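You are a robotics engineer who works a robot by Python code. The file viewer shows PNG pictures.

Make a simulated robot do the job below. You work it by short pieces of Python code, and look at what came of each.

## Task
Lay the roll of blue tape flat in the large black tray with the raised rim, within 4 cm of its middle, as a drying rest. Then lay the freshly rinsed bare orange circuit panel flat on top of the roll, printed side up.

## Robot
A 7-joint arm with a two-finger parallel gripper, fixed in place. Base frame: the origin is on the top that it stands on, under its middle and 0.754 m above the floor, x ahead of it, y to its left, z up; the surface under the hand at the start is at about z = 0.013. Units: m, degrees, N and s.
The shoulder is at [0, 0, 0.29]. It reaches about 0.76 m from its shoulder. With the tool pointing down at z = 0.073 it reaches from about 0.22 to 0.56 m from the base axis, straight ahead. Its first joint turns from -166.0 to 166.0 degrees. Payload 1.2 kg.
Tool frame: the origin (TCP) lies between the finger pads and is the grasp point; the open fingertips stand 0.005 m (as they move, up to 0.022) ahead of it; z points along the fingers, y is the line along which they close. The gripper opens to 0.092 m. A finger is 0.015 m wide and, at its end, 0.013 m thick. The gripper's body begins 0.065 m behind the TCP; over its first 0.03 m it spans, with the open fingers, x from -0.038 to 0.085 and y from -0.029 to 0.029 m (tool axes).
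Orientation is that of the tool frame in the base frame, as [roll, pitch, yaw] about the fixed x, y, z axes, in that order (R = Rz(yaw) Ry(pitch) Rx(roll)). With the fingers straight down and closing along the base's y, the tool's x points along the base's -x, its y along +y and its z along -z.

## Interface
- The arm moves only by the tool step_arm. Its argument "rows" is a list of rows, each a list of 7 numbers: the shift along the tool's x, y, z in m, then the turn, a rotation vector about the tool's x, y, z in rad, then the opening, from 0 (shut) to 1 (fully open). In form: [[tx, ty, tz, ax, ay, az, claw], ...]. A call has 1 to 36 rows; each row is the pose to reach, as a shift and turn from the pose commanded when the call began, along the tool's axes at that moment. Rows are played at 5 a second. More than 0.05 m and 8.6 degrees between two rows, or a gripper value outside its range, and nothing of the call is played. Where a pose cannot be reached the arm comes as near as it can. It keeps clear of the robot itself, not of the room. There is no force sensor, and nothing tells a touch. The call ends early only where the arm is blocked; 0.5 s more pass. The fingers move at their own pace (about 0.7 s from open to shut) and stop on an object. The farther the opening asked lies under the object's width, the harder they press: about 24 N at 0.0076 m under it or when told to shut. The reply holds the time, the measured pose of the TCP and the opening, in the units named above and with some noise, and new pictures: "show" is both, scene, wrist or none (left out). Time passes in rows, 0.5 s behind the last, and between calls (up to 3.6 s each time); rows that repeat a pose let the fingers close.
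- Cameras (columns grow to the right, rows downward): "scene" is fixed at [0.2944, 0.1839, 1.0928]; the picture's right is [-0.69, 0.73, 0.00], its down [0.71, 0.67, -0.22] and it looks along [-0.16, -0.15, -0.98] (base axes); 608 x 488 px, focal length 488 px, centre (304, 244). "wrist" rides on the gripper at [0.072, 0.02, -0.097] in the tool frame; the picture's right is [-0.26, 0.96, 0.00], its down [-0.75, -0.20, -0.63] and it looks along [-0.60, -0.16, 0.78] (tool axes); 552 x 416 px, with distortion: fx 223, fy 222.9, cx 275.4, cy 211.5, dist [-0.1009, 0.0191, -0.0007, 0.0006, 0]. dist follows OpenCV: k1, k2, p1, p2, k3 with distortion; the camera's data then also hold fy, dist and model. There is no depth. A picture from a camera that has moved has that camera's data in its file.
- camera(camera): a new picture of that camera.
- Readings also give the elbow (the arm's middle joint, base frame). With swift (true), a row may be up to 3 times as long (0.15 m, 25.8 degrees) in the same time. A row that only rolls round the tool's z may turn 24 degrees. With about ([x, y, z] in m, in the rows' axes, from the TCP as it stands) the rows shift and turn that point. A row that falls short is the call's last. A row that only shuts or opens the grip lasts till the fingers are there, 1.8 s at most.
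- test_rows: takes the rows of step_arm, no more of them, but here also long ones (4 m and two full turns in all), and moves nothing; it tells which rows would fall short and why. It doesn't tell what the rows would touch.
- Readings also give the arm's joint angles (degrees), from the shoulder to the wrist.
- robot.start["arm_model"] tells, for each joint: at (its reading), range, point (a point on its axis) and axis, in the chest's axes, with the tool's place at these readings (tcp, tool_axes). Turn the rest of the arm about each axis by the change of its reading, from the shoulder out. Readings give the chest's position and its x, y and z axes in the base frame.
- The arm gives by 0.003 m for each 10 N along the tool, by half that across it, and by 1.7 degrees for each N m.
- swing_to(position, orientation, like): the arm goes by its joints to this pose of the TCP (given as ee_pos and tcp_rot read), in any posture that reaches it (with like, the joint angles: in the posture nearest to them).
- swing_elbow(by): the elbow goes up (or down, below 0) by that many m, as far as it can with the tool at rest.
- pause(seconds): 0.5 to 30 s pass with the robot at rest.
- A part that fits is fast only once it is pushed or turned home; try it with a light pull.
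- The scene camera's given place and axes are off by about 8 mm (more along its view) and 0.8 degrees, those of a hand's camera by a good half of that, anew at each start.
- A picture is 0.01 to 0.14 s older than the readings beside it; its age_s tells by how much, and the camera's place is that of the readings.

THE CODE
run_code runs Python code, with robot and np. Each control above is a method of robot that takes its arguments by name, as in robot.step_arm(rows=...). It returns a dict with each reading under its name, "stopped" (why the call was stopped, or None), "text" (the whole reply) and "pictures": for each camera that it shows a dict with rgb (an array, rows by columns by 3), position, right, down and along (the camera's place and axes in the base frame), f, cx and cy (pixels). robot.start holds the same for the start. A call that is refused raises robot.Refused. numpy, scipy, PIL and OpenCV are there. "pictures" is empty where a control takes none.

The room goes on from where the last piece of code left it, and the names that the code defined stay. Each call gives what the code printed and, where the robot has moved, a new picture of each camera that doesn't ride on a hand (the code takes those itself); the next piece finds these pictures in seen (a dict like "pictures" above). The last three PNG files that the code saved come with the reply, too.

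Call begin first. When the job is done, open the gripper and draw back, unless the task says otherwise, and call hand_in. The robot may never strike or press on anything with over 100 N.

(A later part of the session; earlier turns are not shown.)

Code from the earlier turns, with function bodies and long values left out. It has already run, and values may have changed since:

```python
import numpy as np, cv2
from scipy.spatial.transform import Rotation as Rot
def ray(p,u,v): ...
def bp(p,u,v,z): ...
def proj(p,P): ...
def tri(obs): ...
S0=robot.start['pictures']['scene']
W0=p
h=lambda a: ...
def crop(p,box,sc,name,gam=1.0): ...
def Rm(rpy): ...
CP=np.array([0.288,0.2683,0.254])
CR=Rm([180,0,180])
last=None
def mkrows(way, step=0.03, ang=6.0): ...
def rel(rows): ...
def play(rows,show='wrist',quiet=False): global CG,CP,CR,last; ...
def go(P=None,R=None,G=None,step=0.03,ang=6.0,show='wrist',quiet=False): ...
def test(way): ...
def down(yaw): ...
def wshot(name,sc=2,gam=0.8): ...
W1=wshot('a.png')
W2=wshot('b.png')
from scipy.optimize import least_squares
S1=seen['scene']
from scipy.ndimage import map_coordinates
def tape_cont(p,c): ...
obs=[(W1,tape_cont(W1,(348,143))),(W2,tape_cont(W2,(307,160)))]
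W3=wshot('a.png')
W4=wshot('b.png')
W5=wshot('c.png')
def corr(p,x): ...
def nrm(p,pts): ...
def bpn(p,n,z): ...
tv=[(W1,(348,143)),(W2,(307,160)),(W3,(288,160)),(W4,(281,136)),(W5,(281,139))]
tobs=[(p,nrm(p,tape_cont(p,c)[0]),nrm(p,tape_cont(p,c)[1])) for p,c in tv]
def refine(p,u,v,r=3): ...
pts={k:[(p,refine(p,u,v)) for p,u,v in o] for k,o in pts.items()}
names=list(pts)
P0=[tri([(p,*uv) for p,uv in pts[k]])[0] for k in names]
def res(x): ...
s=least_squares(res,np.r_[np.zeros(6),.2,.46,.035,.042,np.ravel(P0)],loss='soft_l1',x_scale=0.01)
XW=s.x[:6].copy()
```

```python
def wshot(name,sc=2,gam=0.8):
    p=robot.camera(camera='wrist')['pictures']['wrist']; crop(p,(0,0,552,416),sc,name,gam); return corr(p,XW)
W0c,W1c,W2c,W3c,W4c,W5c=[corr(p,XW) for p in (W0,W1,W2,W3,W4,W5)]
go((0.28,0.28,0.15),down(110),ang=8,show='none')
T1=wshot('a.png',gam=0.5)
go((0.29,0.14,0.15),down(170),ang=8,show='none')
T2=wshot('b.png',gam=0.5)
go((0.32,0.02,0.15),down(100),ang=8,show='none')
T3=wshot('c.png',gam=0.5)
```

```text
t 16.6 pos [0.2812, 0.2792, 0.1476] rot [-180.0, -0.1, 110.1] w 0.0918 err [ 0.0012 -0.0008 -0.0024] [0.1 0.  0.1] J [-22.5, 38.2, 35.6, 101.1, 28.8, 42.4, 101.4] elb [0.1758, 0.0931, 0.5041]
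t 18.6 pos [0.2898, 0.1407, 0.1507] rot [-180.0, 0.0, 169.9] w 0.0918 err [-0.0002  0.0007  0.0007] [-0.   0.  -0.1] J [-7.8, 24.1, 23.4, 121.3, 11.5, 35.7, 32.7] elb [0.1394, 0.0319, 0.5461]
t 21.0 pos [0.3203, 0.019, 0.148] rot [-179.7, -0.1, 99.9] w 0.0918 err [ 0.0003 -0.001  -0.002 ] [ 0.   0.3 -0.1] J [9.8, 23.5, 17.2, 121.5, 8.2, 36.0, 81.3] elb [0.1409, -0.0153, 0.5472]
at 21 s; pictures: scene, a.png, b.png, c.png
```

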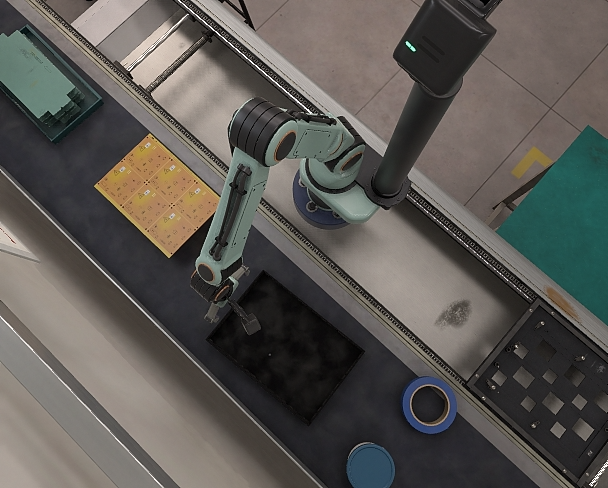

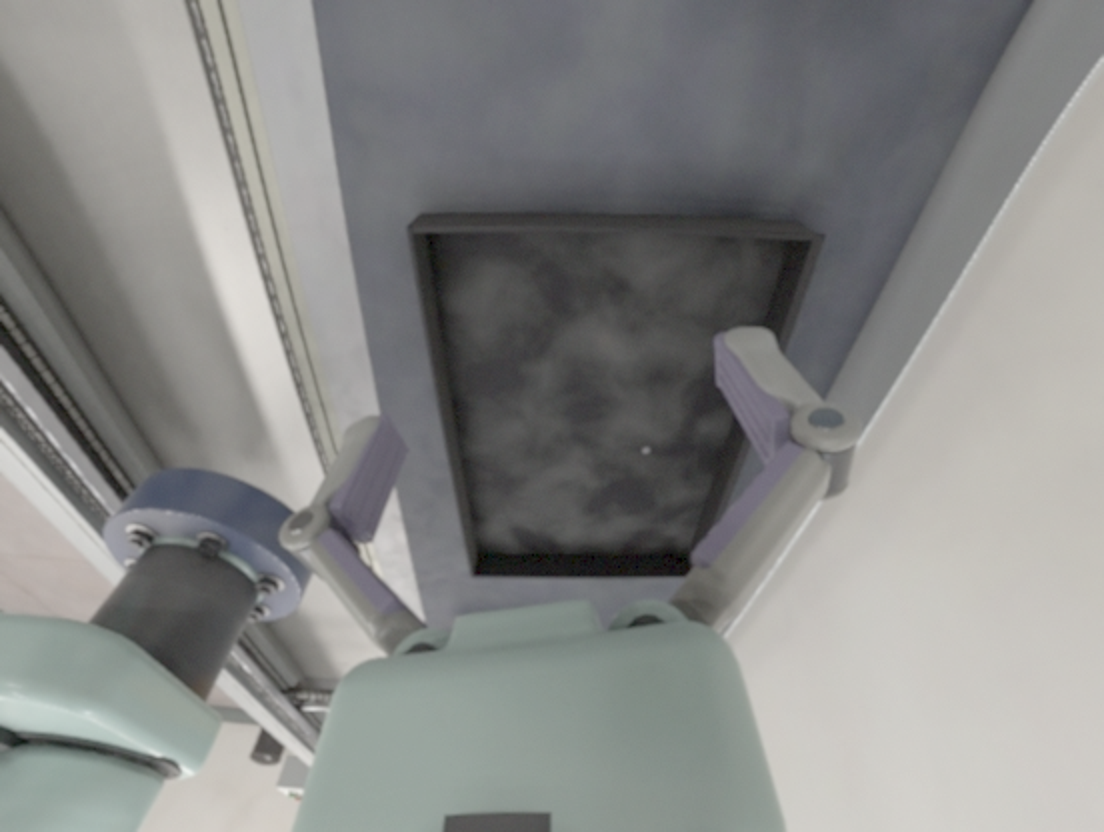

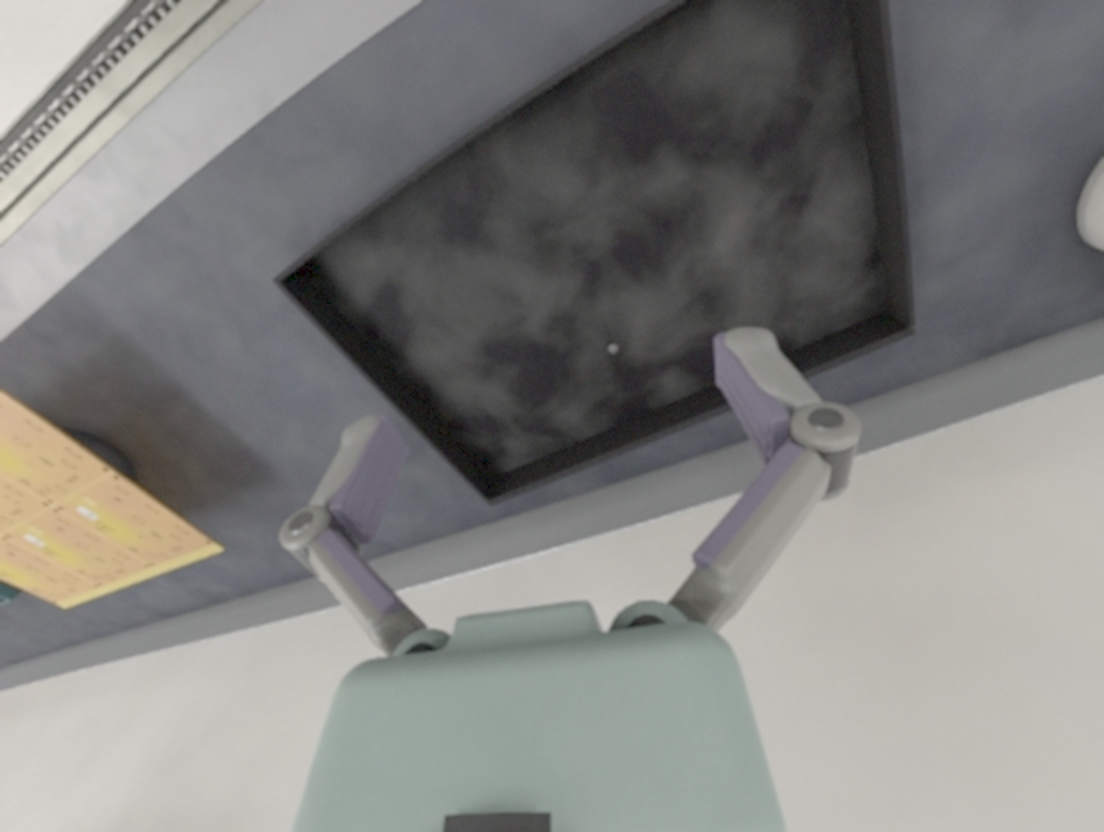

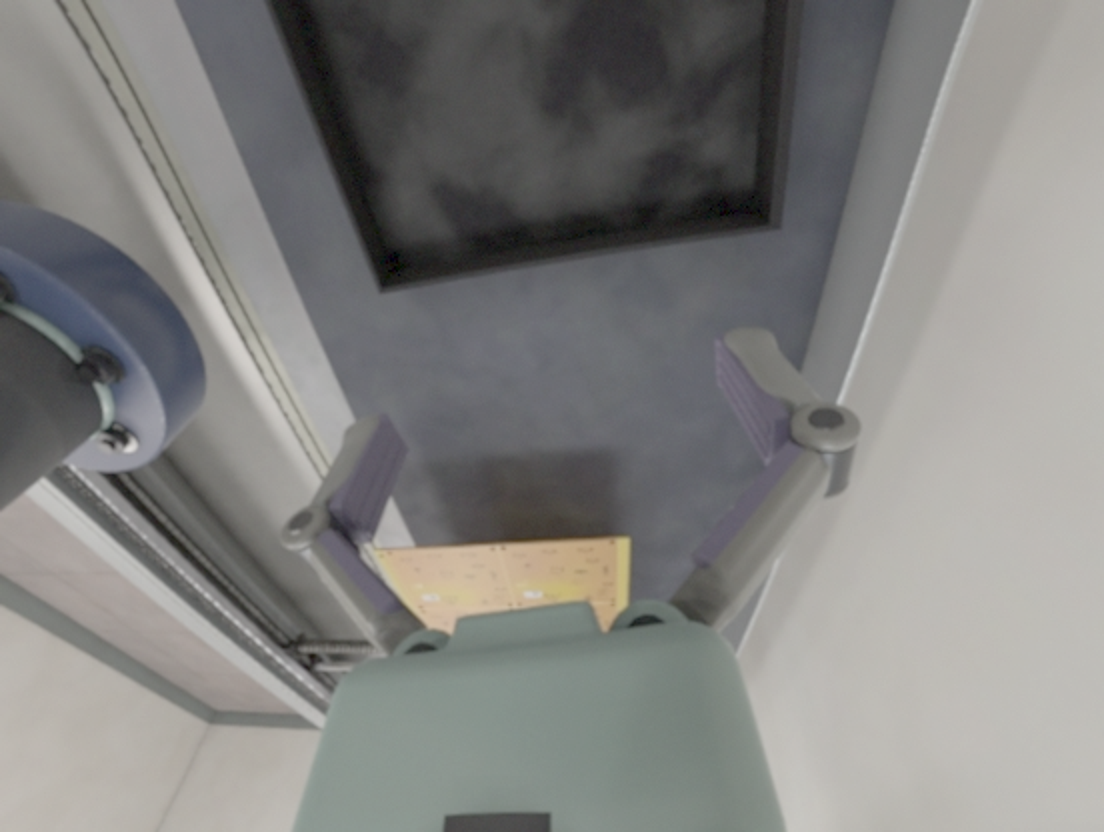

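```python
def T(*o): 
    P,e=tri([(p,h(u),h(v)) for p,u,v in o]); return P,np.round(e,4)
print('A(-x,-y)',T((W0c,198,248),(W1c,81,296),(W2c,111,487),(T1,471,576),(T2,274,280),(T3,379,293)))
print('B(+x,-y)',T((W1c,197,478),(W2c,259,597),(T2,491,504),(T3,781,228)))
print('C(+x,+y)',T((W0c,636,347),(W1c,474,482),(W2c,485,557),(T1,824,235),(T2,914,331),(W3c,117,241)))
print('D(-x,+y)',T((T1,407,226),(W5c,552,523),(W4c,884,43)))
print('D bottom',T((T1,420,214),(W5c,552,497),(W4c,850,46),(W1c,452,274),(W2c,376,383)))
print('dot',T((W0c,435,331),(W1c,304,419),(T1,646,451),(T2,613,349)))
print('panel +x+y',T((W0c,133,443),(W2c,78,610),(T2,224,549),(T3,629,537)))
print('wall foot',[bp(T3,h(u),h(v),0.013) for u,v in [(893,0),(850,200),(805,360)]],[bp(T2,h(u),h(v),0.013) for u,v in [(1100,319),(600,482)]])
print('wall line',[ray(T3,h(u),h(v)) for u,v in [(975,0),(850,385)]])
for z in (0.013,0.05,0.1):print(z,bp(T3,h(975),h(0),z),bp(T3,h(850),h(385),z),bp(T2,h(1100),h(380),z),bp(W1c,h(900),h(552),z))
print('mat edge',[bp(T3,h(u),h(v),0.013) for u,v in [(177,0),(355,415)]])
```

```text
A(-x,-y) (array([0.2368, 0.0167, 0.043 ]), array([0.002 , 0.0025, 0.0024, 0.0026, 0.0019, 0.0016]))
B(+x,-y) (array([0.427 , 0.0302, 0.0406]), array([0.0033, 0.0016, 0.0021, 0.0006]))
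C(+x,+y) (array([0.4045, 0.3075, 0.0405]), array([0.0035, 0.0011, 0.0023, 0.0015, 0.0025, 0.004 ]))
D(-x,+y) (array([0.2164, 0.2924, 0.0396]), array([0.0015, 0.0021, 0.0019]))
D bottom (array([0.2171, 0.2926, 0.0161]), array([0.0021, 0.0022, 0.0009, 0.0014, 0.0006]))
dot (array([0.3578, 0.1495, 0.0198]), array([0.0028, 0.0031, 0.002 , 0.0015]))
panel +x+y (array([ 0.3549, -0.1378,  0.0808]), array([0.0023, 0.0019, 0.0018, 0.0012]))
wall foot [array([0.4704, 0.1144, 0.013 ]), array([0.4737, 0.0352, 0.013 ]), array([ 0.4725, -0.0591,  0.013 ])] [array([0.4663, 0.4423, 0.013 ]), array([0.4632, 0.1002, 0.013 ])]
wall line [(array([0.3302, 0.0917, 0.2501]), array([ 0.5914,  0.0698, -0.8034])), (array([0.3302, 0.0917, 0.2501]), array([ 0.5202, -0.5018, -0.6911]))]
0.013 [0.5047 0.1123 0.013 ] [ 0.5087 -0.0805  0.013 ] [0.5241 0.4583 0.013 ] [0.5216 0.8411 0.013 ]
0.05 [0.4775 0.1091 0.05  ] [ 0.4808 -0.0536  0.05  ] [0.4774 0.4136 0.05  ] [0.4723 0.7844 0.05  ]
0.1 [0.4407 0.1047 0.1   ] [ 0.4432 -0.0173  0.1   ] [0.4144 0.3531 0.1   ] [0.4058 0.7078 0.1   ]
mat edge [array([0.1732, 0.1428, 0.013 ]), array([ 0.1757, -0.0788,  0.013 ])]
at 21 s; pictures: none, as the robot has not moved
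```

```python
go((0.29,-0.12,0.19),down(100),ang=8,show='none')
P1=wshot('a.png',gam=0.7)
go((0.25,-0.28,0.19),down(160),ang=8,show='none')
P2=wshot('b.png',gam=0.7)
go((0.29,-0.3,0.19),down(250),ang=8,show='none')
P3=wshot('c.png',gam=0.7)
```

```text
t 22.5 pos [0.2908, -0.1198, 0.19] rot [-179.8, -0.1, 100.1] w 0.0918 err [0.0008 0.0002 0.    ] [0.1 0.2 0.1] J [26.0, 15.7, 4.2, 120.9, 1.6, 43.7, 56.9] elb [0.0949, -0.0411, 0.5622]
t 24.7 pos [0.2493, -0.2804, 0.1894] rot [179.7, -0.1, 160.1] w 0.0918 err [-0.0007 -0.0004 -0.0006] [ 0.3 -0.   0.1] J [38.8, 26.2, -14.0, 105.1, -9.8, 49.3, -24.1] elb [0.1144, -0.1042, 0.5387]
t 27.5 pos [0.2895, -0.2998, 0.1881] rot [179.7, -0.1, -109.7] w 0.0918 err [-0.0005  0.0002 -0.0019] [0.  0.3 0.3] J [30.0, 35.3, -26.9, 92.3, -25.3, 53.0, -102.2] elb [0.1571, -0.1072, 0.5126]
at 28 s; pictures: scene, a.png, b.png, c.png
```

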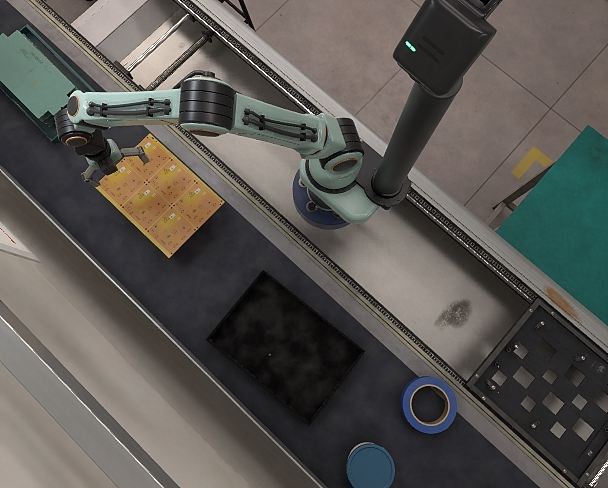

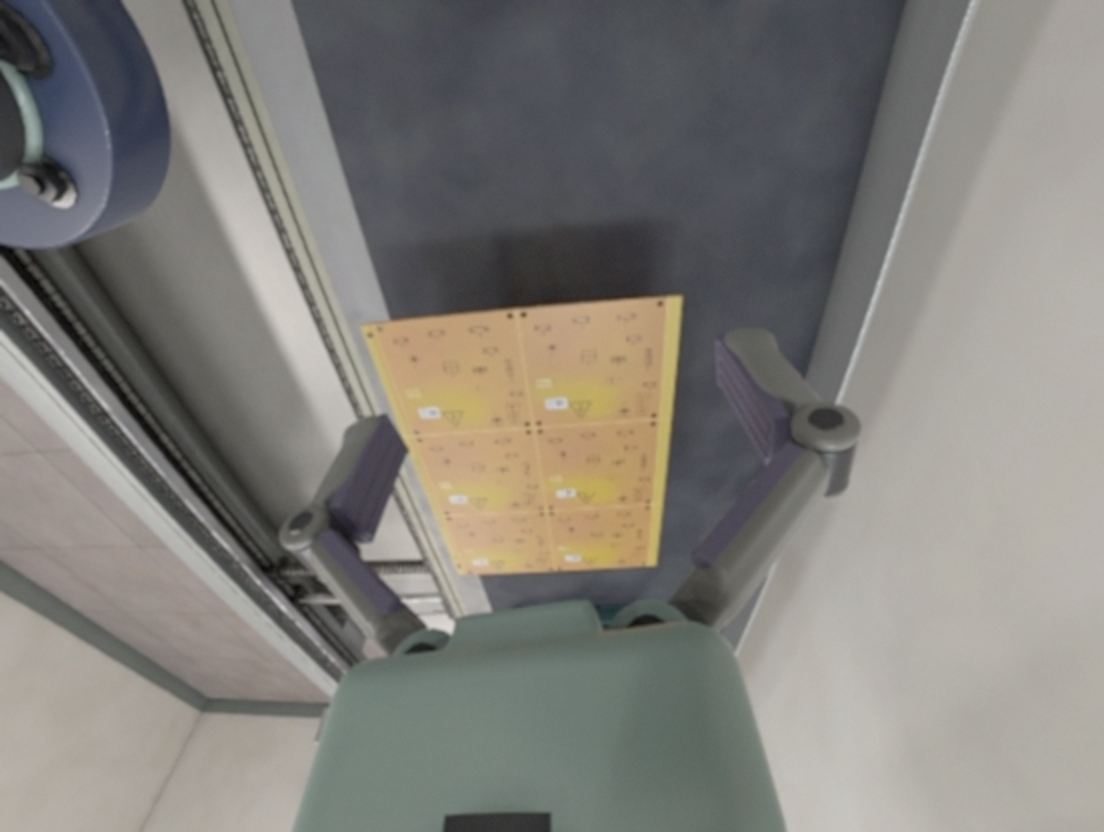

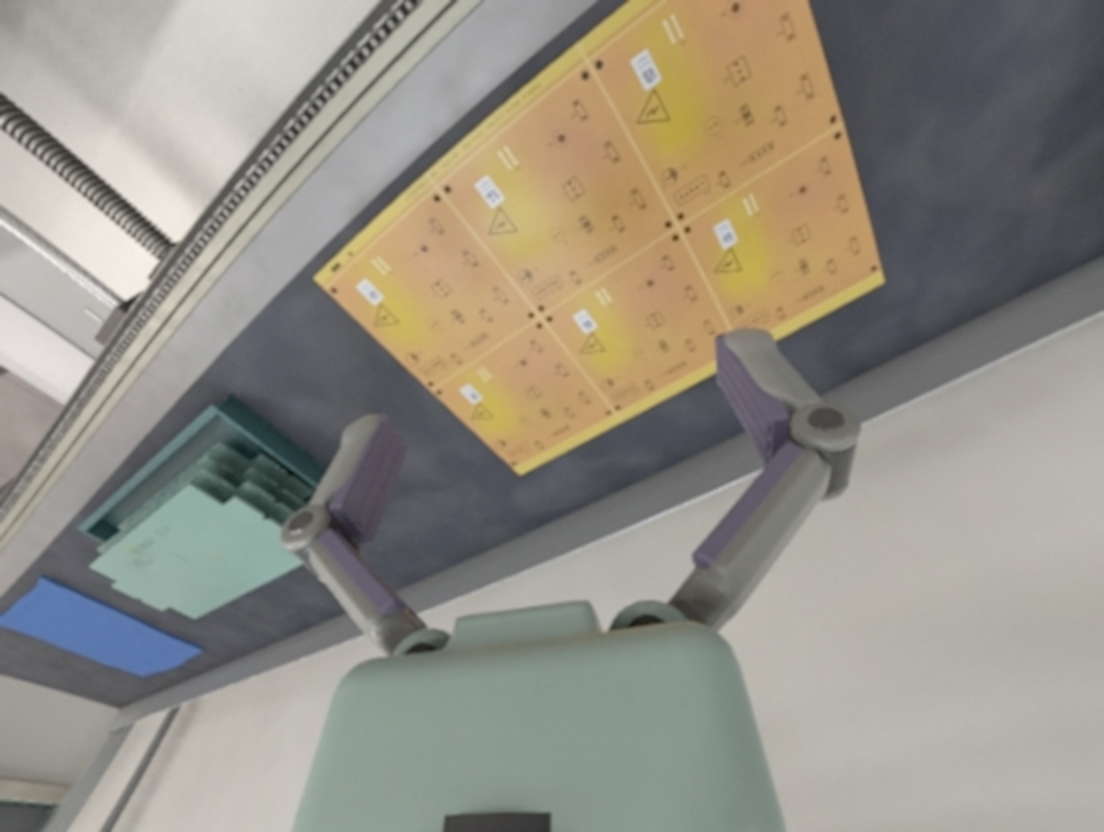

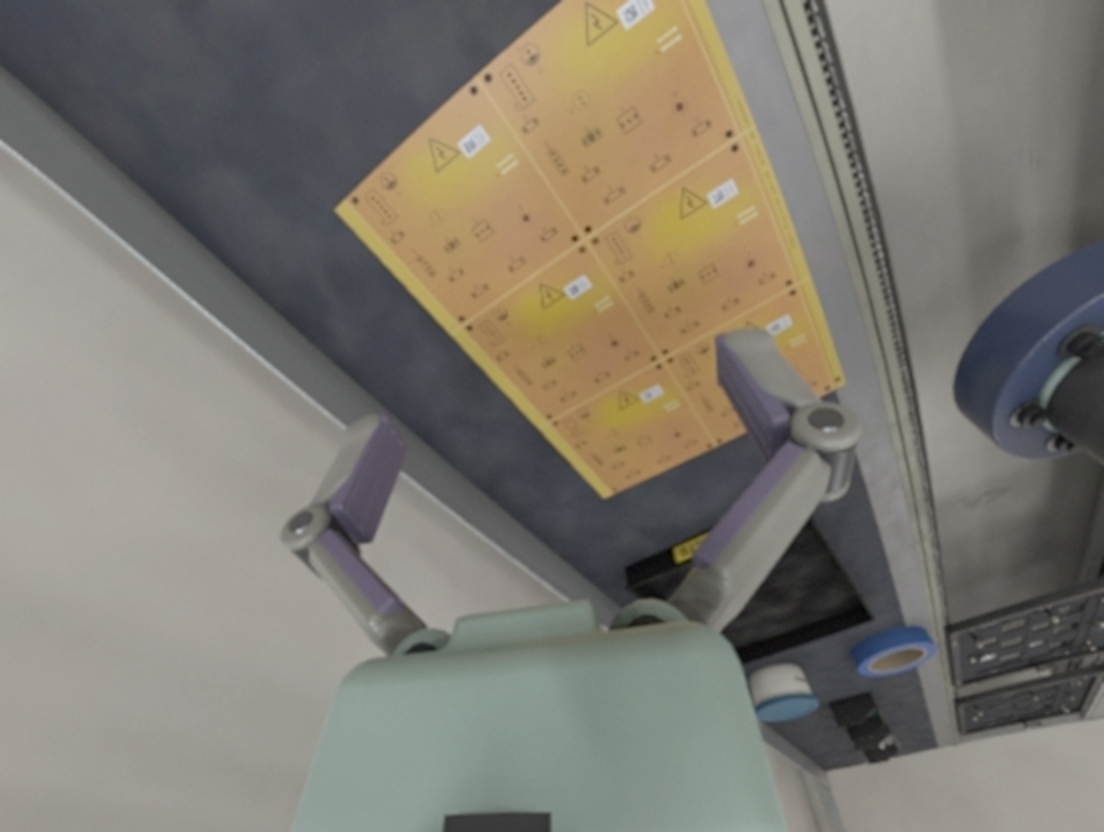

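```python
S0c=S0
O={'A':[(W0c,198,248),(W1c,81,296),(W2c,111,487),(T1,471,576),(T2,274,280),(T3,379,293)],
'B':[(W1c,197,478),(W2c,259,597),(T2,491,504),(T3,781,228)],
'C':[(W0c,636,347),(W1c,474,482),(W2c,485,557),(T1,824,235),(T2,914,331),(W3c,117,241)],
'D':[(T1,407,226),(W5c,552,523),(W4c,884,43)],
'Db':[(T1,420,214),(W5c,552,497),(W4c,850,46),(W1c,452,274),(W2c,376,383)],
'p++':[(W0c,133,443),(W2c,78,610),(T2,224,549),(T3,629,537),(P1,683,295),(P2,885,282),(P3,605,499)],
'p+-':[(T2,64,608),(P1,657,566),(P2,522,475),(P3,334,209)],
'p-+':[(P1,361,326),(P3,845,384)],
'p--':[(P1,459,575),(P2,313,278)],
'x1':[(P1,534,428),(P2,678,227),(P3,662,359)],
'x2':[(P1,546,511),(P2,540,317),(P3,585,240)],
}
O={k:[(p,(h(u),h(v))) for p,u,v in o] for k,o in O.items()}
for k,o in {'s1':[(W1c,803,101),(W2c,648,75),(W3c,779,293),(W4c,603,427),(W5c,313,164)],
's2':[(W1c,844,157),(W2c,733,112),(W4c,539,428),(W5c,359,63)],
's3':[(W1c,872,107),(W2c,732,47),(W3c,799,352),(W4c,565,462),(W5c,277,72)],
'dot':[(W0c,435,331),(W1c,304,419),(T1,646,451),(T2,613,349)]}.items(): O[k]=[(p,refine(p,u,v)) for p,u,v in o]
SO={'A':(527,540),'B':(412,679),'C':(618,851),'p++':(338,516),'p+-':(188,372),'p-+':(450,403),'p--':(300,266),'x1':(343,411),'x2':(293,364),'dot':(540,709),'s1':(954,752),'s2':(967,797),'s3':(986,773)}
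names=list(O); P0=[tri([(p,*uv) for p,uv in O[k]])[0] for k in names]
tob2=[(corr(p,XW),ni) for p,ni,no in tobs]
nS=nrm(S1,tape_cont(S1,(429,405))[0])
def res(x,det=False):
    out=list((x[:3]+XW[:3])/0.004*0.4)+list((x[3:6]+XW[3:6])/0.008*0.4)+list(x[10:13]/0.008*.4)+list(x[13:16]/0.012*.4)
    for p,ni in tob2:
        Q=bpn(corr(p,x),ni[::3],x[8]); out+=list((np.linalg.norm(Q[:,:2]-x[6:8],axis=1)-x[9])/0.001*0.4)
    Sc=corr(S0,x[10:16])
    Q=bpn(Sc,nS[::3],x[8]); out+=list((np.linalg.norm(Q[:,:2]-x[6:8],axis=1)-x[9])/0.001*0.2)
    for i,k in enumerate(names):
        e=[]
        for p,uv in O[k]: e+=list(proj(corr(p,x),x[16+3*i:19+3*i])[0]-uv)
        if k in SO: e+=list(proj(Sc,x[16+3*i:19+3*i])[0]-[h(SO[k][0]),h(SO[k][1])])
        if det: print(k,x[16+3*i:19+3*i],np.round(e,1))
        out+=e
    return np.array(out)
s=least_squares(res,np.r_[np.zeros(6),.206,.462,.037,.042,np.zeros(6),np.ravel(P0)],loss='soft_l1',x_scale=0.01)
print(s.x[:6],np.degrees(s.x[3:6]),'tape',s.x[6:10],'scene',s.x[10:16]);res(s.x,True)
print(np.sqrt(np.diag(np.linalg.inv(s.jac.T@s.jac)))[:10]*0.4)
crop(P3,(300,250,380,310),12,'a.png',0.7)
```

```text
[-0.001  -0.0034  0.0039 -0.0054  0.0016  0.0094] [-0.3087  0.0892  0.5382] tape [0.2064 0.4626 0.0358 0.0418] scene [ 0.0042  0.0077  0.0004 -0.0121  0.0026  0.0083]
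A [0.2355 0.0159 0.0368] [ 0.1  0.2 -1.  -1.7 -1.7  0.3 -0.2  0.3  0.9 -0.1  0.8 -0.7  0.1 -0. ]
B [0.427  0.0287 0.0356] [ 0.3 -1.   0.4  1.   0.6  0.8 -0.8  0.2 -0.3  0.2]
C [0.4055 0.3064 0.0362] [ 1.   1.  -0.2 -0.7 -0.7  0.2 -0.5  0.5  0.3  0.9  1.6  0.1 -0.1  0.2]
D [0.2156 0.2928 0.0368] [-0.2  0.5 -0.7  1.1 -1.6 -0.3]
Db [0.2163 0.2934 0.0141] [ 0.1 -0.3 -0.1  1.6 -0.3 -0.5  0.5 -1.1 -0.3 -0.1]
p++ [ 0.3546 -0.1423  0.0732] [ 0.7  0.  -0.4 -0.2  0.4  0.9  0.  -0.  -0.2  1.   0.6 -0.9 -0.8 -0.6
  0.4 -0. ]
p+- [ 0.3551 -0.3781  0.0734] [ 0.4  0.7 -0.6 -0.  -0.6 -0.7 -0.3  0.4  0.  -0. ]
p-+ [ 0.1863 -0.1431  0.0734] [-0.4  0.1 -0.4 -0.  -0.   0.2]
p-- [ 0.187  -0.3801  0.0725] [ 0.1  0.2  0.1 -0.3 -0.5 -0.1]
x1 [ 0.2706 -0.2217  0.0732] [ 0.1  0.7  0.3 -0.6 -0.8 -0.2  0.3 -0.1]
x2 [ 0.2705 -0.3     0.0741] [ 0.1  0.8  0.4 -0.6 -0.4 -0.1  0.3 -0.1]
s1 [0.0896 0.5038 0.0117] [ 0.  -0.5  0.   0.3  0.7  0.8 -0.1 -0.8  0.2  0.  -0.3 -0.6]
s2 [0.1156 0.5436 0.0112] [-0.  -0.2  0.4  0.6  0.2 -0.7 -0.3 -0.1  0.2 -0.6]
s3 [0.0873 0.5392 0.0266] [-0.6 -0.4  0.3  0.5  0.7  0.1 -0.  -0.8 -0.4 -0.   0.1  0.4]
dot [0.3578 0.1485 0.0139] [ 1.1  0.2 -0.2 -1.8 -0.3  0.3  0.3  0.4 -0.2 -0.2]
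[0.0003 0.0022 0.0028 0.0013 0.0009 0.0007 0.0002 0.0001 0.0036 0.0001]
at 28 s; pictures: a.png
```

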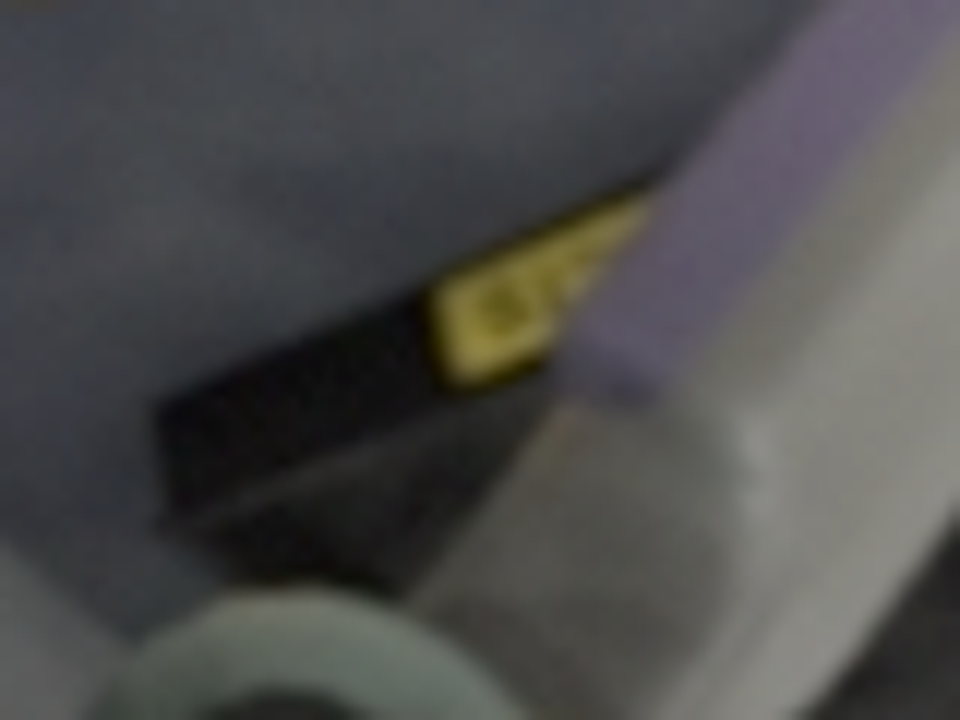

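```python
XW2=s.x[:6].copy(); XS=s.x[10:16].copy()
def wshot(name=None,sc=2,gam=0.8):
    p=robot.camera(camera='wrist')['pictures']['wrist']
    if name: crop(p,(0,0,552,416),sc,name,gam)
    return corr(corr(p,XW),XW2)
am=robot.start['arm_model']
def fk(q):
    pts=[np.array(p,float) for p in am['point']]; ax=[np.array(a,float)/np.linalg.norm(a) for a in am['axis']]
    R=np.eye(3);t=np.zeros(3);out=[]
    for i in range(7):
        out.append(R@pts[i]+t+[0,0,0.2894])
        Ri=Rot.from_rotvec(ax[i]*np.radians(q[i]-am['at'][i])).as_matrix()
        t=t+R@(pts[i]-Ri@pts[i]);R=R@Ri
    return R@np.array(am['tcp'])+t+[0,0,0.2912],R@np.array(am['tool_axes']).T,np.array(out)
print(fk(last['joint angles'])[:2],last['ee_pos'],Rm(last['tcp_rot']))
def side(head,pitch,up=1):
    a,b=np.radians(head),np.radians(pitch)
    z=np.array([np.cos(a)*np.cos(b),np.sin(a)*np.cos(b),-np.sin(b)])
    y=up*np.array([np.cos(a)*np.sin(b),np.sin(a)*np.sin(b),np.cos(b)])
    return np.c_[np.cross(y,z),y,z]
lo,hi=np.array(am['range']).T
def iks(P,R,n=30,seed=0):
    rng=np.random.default_rng(seed);sol=[]
    for i in range(n):
        def f(q):
            p,r,_=fk(q);return np.r_[(p-P)*10,Rot.from_matrix(r@R.T).as_rotvec()]
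        s=least_squares(f,rng.uniform(lo,hi),bounds=(lo,hi),max_nfev=60)
        if s.cost<1e-6: sol.append(s.x)
    sol.sort(key=lambda q:-np.min(np.minimum(q-lo,hi-q)))
    return sol
for nm,P,R in [('grasp',(0.271,-0.152,0.073),side(-90,0)),('pre',(0.271,-0.10,0.073),side(-90,0)),('placeA',(0.313,0.262,0.07),side(-86,10)),('placeB',(0.33,0.05,0.07),side(94,10))]:
    print(nm)
    for q in iks(np.array(P),R,14)[:5]: print(q.round(0),'elbow',fk(q)[2][3],'j5',fk(q)[2][4])
```

```text
(array([ 0.2908, -0.2991,  0.1892]), array([[-0.3369, -0.9415, -0.0066],
       [-0.9415,  0.3369,  0.0014],
       [ 0.0009,  0.0067, -1.    ]])) [0.2895, -0.2998, 0.1881] [[-0.3371 -0.9415 -0.0055]
 [-0.9415  0.3371  0.0001]
 [ 0.0017  0.0052 -1.    ]]
grasp
[ -31.   84.  -11.  112.   71.   25. -163.] elbow [0.2541 0.1431 0.2901] j5 [0.2489 0.0928 0.078 ]
[ -22.   83.   -1.  110.   83.   21. -165.] elbow [0.2712 0.107  0.2931] j5 [0.2526 0.0945 0.0762]
pre
[ -62.   92.  -37.  112.   30.   45. -152.] elbow [0.1517 0.2466 0.255 ] j5 [0.2374 0.1344 0.0888]
[ -40.   84.  -12.  109.   70.   36. -165.] elbow [0.2263 0.1838 0.2924] j5 [0.2406 0.1399 0.0792]
placeA
placeB
[ 54.  84.  35.  95. -40.  54. -12.] elbow [ 0.1848 -0.2255  0.2928] j5 [ 0.3027 -0.1749  0.1164]
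[ 42.  81.  17.  91. -67.  47.   1.] elbow [ 0.221  -0.1893  0.308 ] j5 [ 0.307  -0.1819  0.1078]
[ 36.  80.   8.  89. -78.  41.   6.] elbow [ 0.2366 -0.1692  0.3102] j5 [ 0.3109 -0.1854  0.1058]
[ 70. 114.  85.  93.  55.  51. -61.] elbow [ 0.1189 -0.2372  0.1685] j5 [ 0.3254 -0.1712  0.1442]
at 28 s; pictures: none, as the robot has not moved
```

```python
def marg(q): return np.min(np.minimum(q-lo,hi-q)[:6])
def best(P,R,n=12):
    so=iks(np.array(P),R,n)
    so.sort(key=lambda q:-marg(q))
    return so[0].round(0) if so else None
for up in (1,-1):
  for hd in (-90,-80,-100):
    d=side(hd,0)[:,2]
    print('grasp',up,hd,best(np.array([0.271,-0.261,0.073])-d*0.11,side(hd,0,up)))
  for hd in (-86,-100,-70,94,84):
    for pt in (10,40):
      d=side(hd,0)[:,2]
      print('place',up,hd,pt,best(np.array([0.325,0.16,0.065])-d*0.11,side(hd,pt,up)))
```

```text
grasp 1 -90 [ -26.   83.   -6.  111.   78.   23. -165.]
grasp 1 -80 [ -61.   97.  -35.  125.   30.   23. -142.]
grasp 1 -100 None
place 1 -86 10 None
place 1 -86 40 [ -68.   80.  -34.   52.   -1.   90. -135.]
place 1 -100 10 None
place 1 -100 40 None
place 1 -70 10 [ -85.   99.  -55.   50.    9.   99. -154.]
place 1 -70 40 [ -81.   73.  -34.   75.   14.   71. -153.]
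place 1 94 10 [ 48.  83.  26.  92. -55.  51.  -4.]
place 1 94 40 [ 33.  58.  14. 109. -38.  34. -10.]
place 1 84 10 [ 53.  80.  23. 106. -51.  39. -14.]
place 1 84 40 [ 27.  54.   1. 119. -49.  20.  -8.]
grasp -1 -90 [-50.  91. -33. 114.  40.  34.  26.]
grasp -1 -80 [-33.  86.  -8. 123.  72.  16.  30.]
grasp -1 -100 [-49.  94. -42. 103.  31.  48.  21.]
place -1 -86 10 None
place -1 -86 40 [-69.  84. -32.  48.  33.  92.  14.]
place -1 -100 10 None
place -1 -100 40 None
place -1 -70 10 [-84.  97. -55.  50.  -7.  99.  41.]
place -1 -70 40 [-77.  72. -25.  73.  35.  69.  12.]
place -1 94 10 [ 61.  91.  48.  95. -15.  58. 155.]
place -1 94 40 [ 60.  77.  61. 110.  17.  36. 148.]
place -1 84 10 None
place -1 84 40 [ 74. 103.  87. 119.  55.  18. 144.]
at 28 s; pictures: none, as the robot has not moved
```

```python
go((0.32,-0.05,0.2),down(190),ang=8,step=0.04,show='none',quiet=True)
go((0.30,0.25,0.17),down(180),ang=8,step=0.04,show='none',quiet=True)
go((0.2064,0.4158,0.12),down(180),show='none')
F100=wshot()
go(G=0.0,show='none'); robot.pause(seconds=0.5)
F0=wshot('a.png')
go(G=0.5,show='none'); robot.pause(seconds=0.5)
F50=wshot('b.png')
```

```text
t 33.6 pos [0.2063, 0.4175, 0.118] rot [-180.0, -0.1, 180.0] w 0.0918 err [-0.0001  0.0017 -0.002 ] [-0.   0.1  0. ] J [-52.4, 50.7, 23.8, 79.3, 28.3, 49.0, 46.0] elb [0.1392, 0.198, 0.4506]
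t 34.7 pos [0.2065, 0.4174, 0.1179] rot [179.9, -0.1, 180.0] w 0.0001 err [ 0.0001  0.0016 -0.0021] [ 0.1  0.1 -0. ] J [-52.3, 50.7, 23.9, 79.4, 28.3, 48.9, 46.0] elb [0.1394, 0.1984, 0.4501]
t 36.0 pos [0.2065, 0.4174, 0.1179] rot [179.9, -0.1, 180.0] w 0.0464 err [ 0.0001  0.0016 -0.0021] [ 0.1  0.1 -0. ] J [-52.3, 50.7, 23.9, 79.4, 28.3, 48.9, 46.0] elb [0.1394, 0.1984, 0.4501]
at 37 s; pictures: scene, a.png, b.png
```

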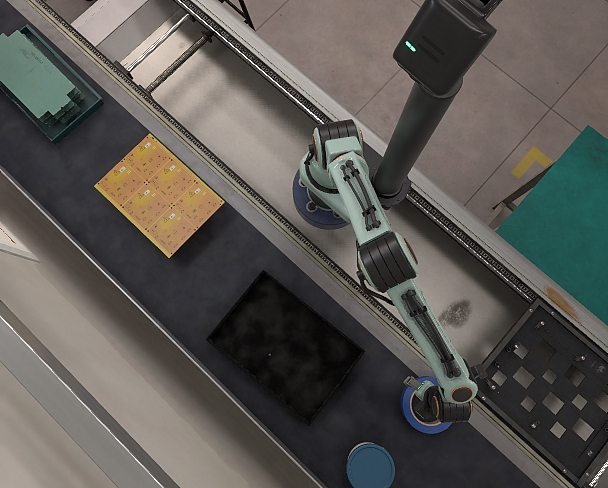

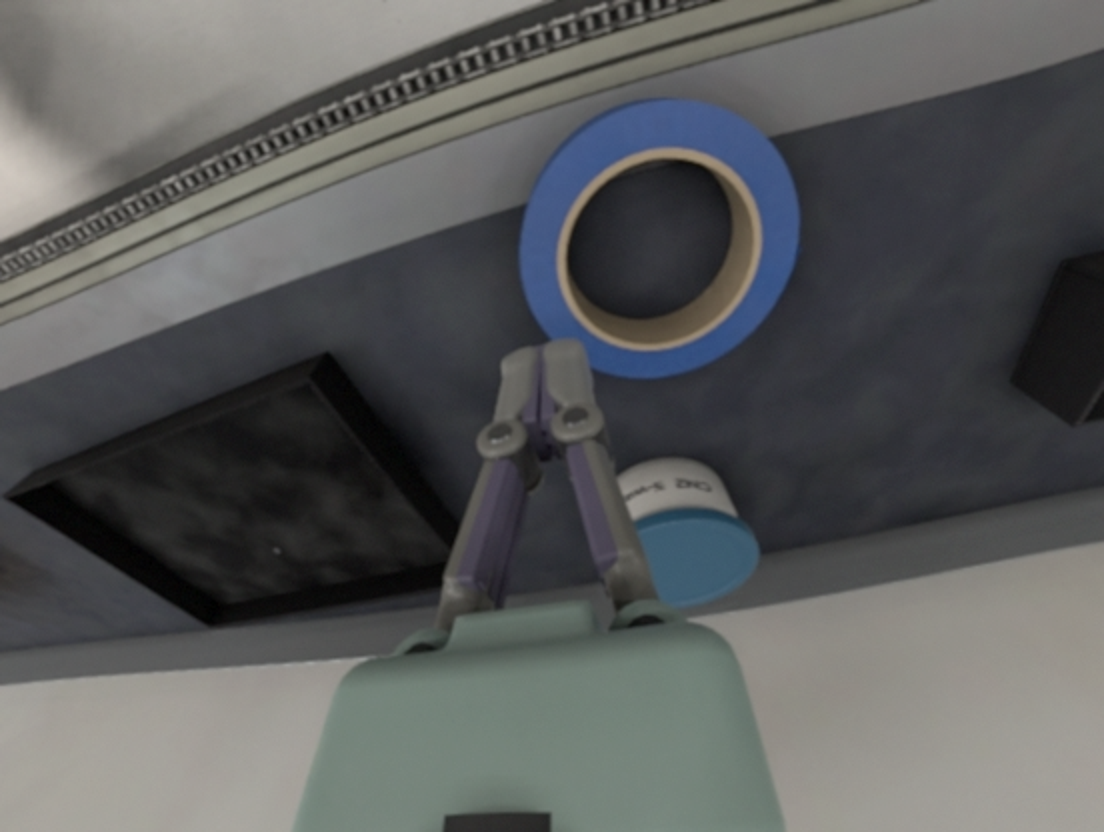

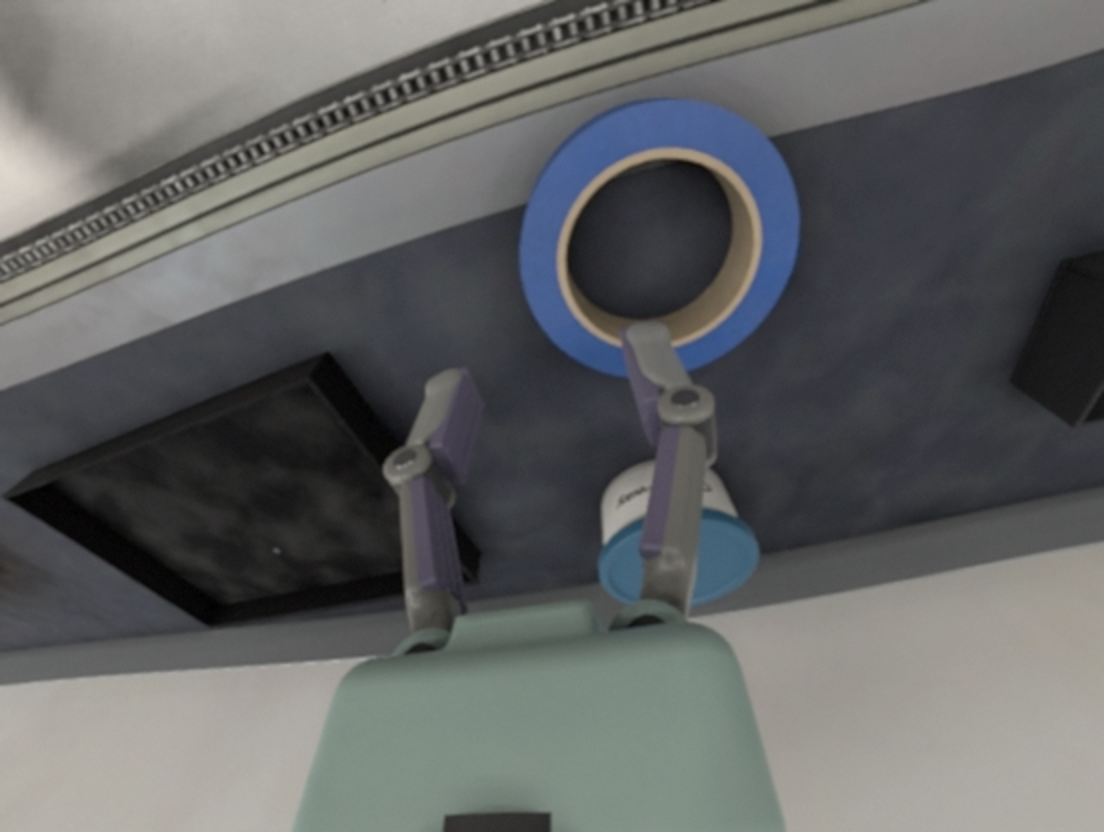

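```python
def tool_bp(p,u,v,x,r=None):
    r=r or last
    o,d=ray(p,h(u),h(v)); R=Rm(r['tcp_rot']); o=R.T@(o-np.array(r['ee_pos'])); d=R.T@d
    return o+d*(x-o[0])/d[0]
for nm,p,L in [('F0',F0,[('tip',540,346,.0075),('tipoutR',582,341,.0075),('tipoutL',503,358,.0075),('padend',541,425,.0075),('jR',575,415,.0115),('jL',500,436,.0115),('jRout',602,415,.0115),('rootR',645,623,.015)]),
 ('F50',F50,[('tipR',624,333,.0075),('tipL',466,368,.0075),('tipoutR',667,325,.0075),('padendR',657,400,.0075),('padendL',445,447,.0075),('jR',685,398,.0115),('jL',405,460,.0115),('jRout',714,400,.0115)]),
 ('F100',F100,[('tipR',716,337,.0075),('tipL',386,415,.0075),('jR',826,419,.0115),('jL',301,524,.0115)])]:
    for n,u,v,x in L: print(nm,n,tool_bp(p,u,v,x))
def fit_tape(p,c,z):
    Q=bpn(p,nrm(p,tape_cont(p,c)[0]),z)
    t=least_squares(lambda x:np.linalg.norm(Q[:,:2]-x[:2],axis=1)-x[2],[*Q[:,:2].mean(0),.04],loss='soft_l1',f_scale=0.0005); return t.x,np.std(t.fun)
for z in (0.033,0.036,0.039): print(z,fit_tape(F0,(330,124),z))
crop(F0,(200,150,360,330),5,'a.png',0.7)
```

```text
F0 tip [ 0.0075 -0.0014  0.023 ]
F0 tipoutR [0.0075 0.0113 0.0199]
F0 tipoutL [ 0.0075 -0.013   0.0212]
F0 padend [ 0.0075 -0.0004 -0.0149]
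F0 jR [ 0.0115  0.0085 -0.0191]
F0 jL [ 0.0115 -0.0085 -0.0208]
F0 jRout [ 0.0115  0.0143 -0.0211]
F0 rootR [ 0.015   0.0164 -0.0687]
F50 tipR [0.0075 0.0235 0.0189]
F50 tipL [ 0.0075 -0.0251  0.0209]
F50 tipoutR [0.0075 0.0356 0.0177]
F50 padendR [ 0.0075  0.0267 -0.0147]
F50 padendL [ 0.0075 -0.0247 -0.0153]
F50 jR [ 0.0115  0.0318 -0.0212]
F50 jL [ 0.0115 -0.0317 -0.022 ]
F50 jRout [ 0.0115  0.037  -0.0238]
F100 tipR [0.0075 0.0459 0.0059]
F100 tipL [ 0.0075 -0.0477  0.0052]
F100 jR [ 0.0115  0.054  -0.0355]
F100 jL [ 0.0115 -0.0535 -0.0365]
0.033 (array([0.2065, 0.4629, 0.042 ]), np.float64(4.969319852907811e-05))
0.036 (array([0.2053, 0.4625, 0.0413]), np.float64(4.886712502065461e-05))
0.039 (array([0.2042, 0.462 , 0.0406]), np.float64(4.804105191527886e-05))
at 37 s; pictures: a.png
```

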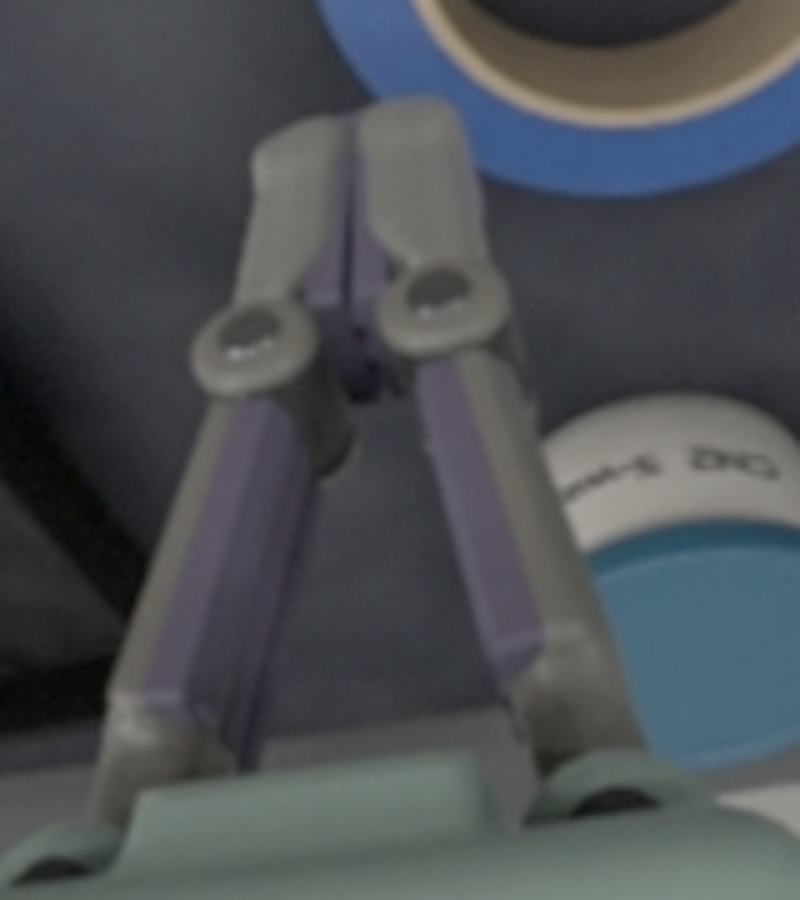

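```python
go((0.2062,0.4155,0.075),step=0.02,show='none')
go((0.2062,0.4155,0.042),step=0.01,show='none')
G1=wshot('a.png')
```

```text
t 37.6 pos [0.2066, 0.4158, 0.0732] rot [179.9, -0.1, 180.0] w 0.0464 err [ 0.0004  0.0003 -0.0018] [ 0.1  0.1 -0. ] J [-52.1, 56.2, 23.6, 79.7, 27.0, 43.1, 46.8] elb [0.1448, 0.2107, 0.4293]
t 38.8 pos [0.2073, 0.4166, 0.0396] rot [179.9, 0.0, 180.0] w 0.0464 err [ 0.0011  0.0011 -0.0024] [ 0.1 -0.  -0. ] J [-52.3, 60.5, 23.1, 79.1, 26.1, 39.4, 47.0] elb [0.1545, 0.218, 0.408]
at 39 s; pictures: scene, a.png
```

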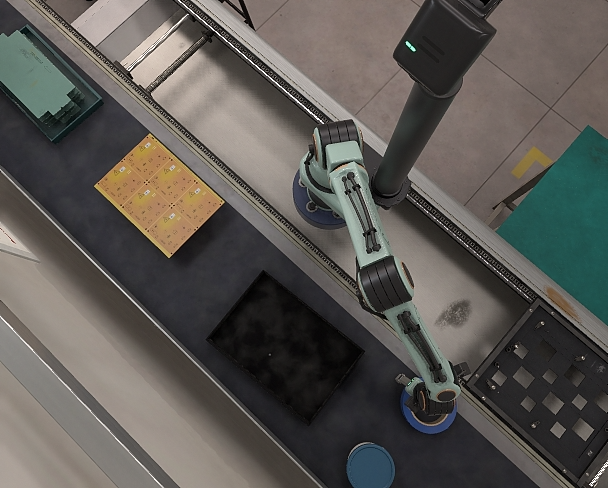

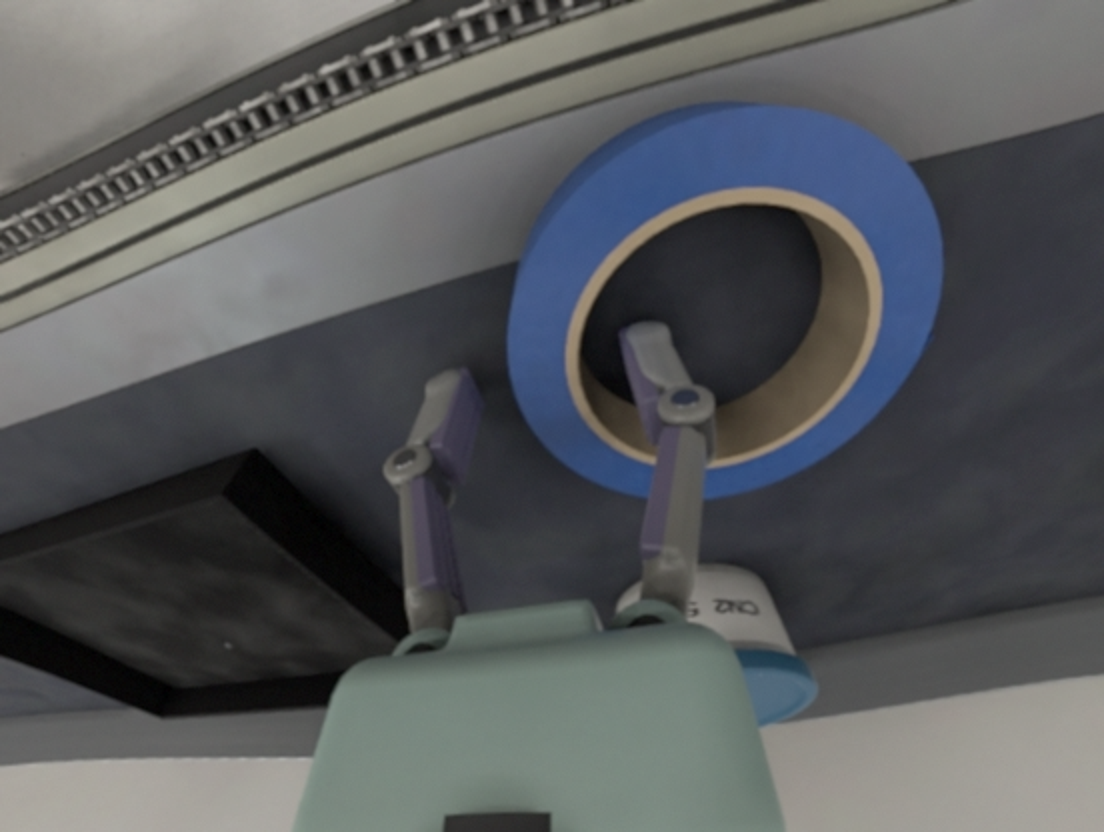

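```python
for z in (0.033,0.036,0.039): print(z,fit_tape(G1,(360,160),z))
play([(CP,CR,g) for g in (0.4,0.3,0.22,0.15,0.05,0,0,0)],show='none')
G2=wshot('a.png'); rG2=last
go((0.2062,0.4155,0.06),step=0.007,show='none')
go((0.2062,0.4155,0.11),step=0.015,show='none')
G3=wshot('b.png'); rG3=last
```

```text
0.033 (array([0.2079, 0.4634, 0.0425]), np.float64(4.233930427049233e-05))
0.036 (array([0.2059, 0.4626, 0.0412]), np.float64(4.110691332858893e-05))
0.039 (array([0.2038, 0.4618, 0.04  ]), np.float64(3.9874527214303706e-05))
t 41.8 pos [0.2074, 0.4165, 0.0394] rot [179.9, -0.1, 180.0] w 0.0161 err [ 0.0012  0.001  -0.0026] [ 0.1  0.1 -0. ] J [-52.3, 60.5, 23.1, 79.0, 26.1, 39.5, 46.9] elb [0.1545, 0.218, 0.408]
t 42.8 pos [0.2072, 0.4146, 0.0573] rot [179.9, -0.1, 180.0] w 0.0161 err [ 0.001  -0.0009 -0.0027] [ 0.1  0.1 -0. ] J [-52.1, 58.1, 23.4, 79.8, 26.5, 41.2, 46.9] elb [0.15, 0.2143, 0.4202]
t 43.9 pos [0.2067, 0.4153, 0.1095] rot [-180.0, -0.1, 180.0] w 0.0161 err [ 0.0005 -0.0002 -0.0005] [-0.   0.1  0. ] J [-52.0, 51.6, 24.0, 80.1, 27.9, 47.3, 46.3] elb [0.1398, 0.2007, 0.4473]
at 44 s; pictures: scene, a.png, b.png
```

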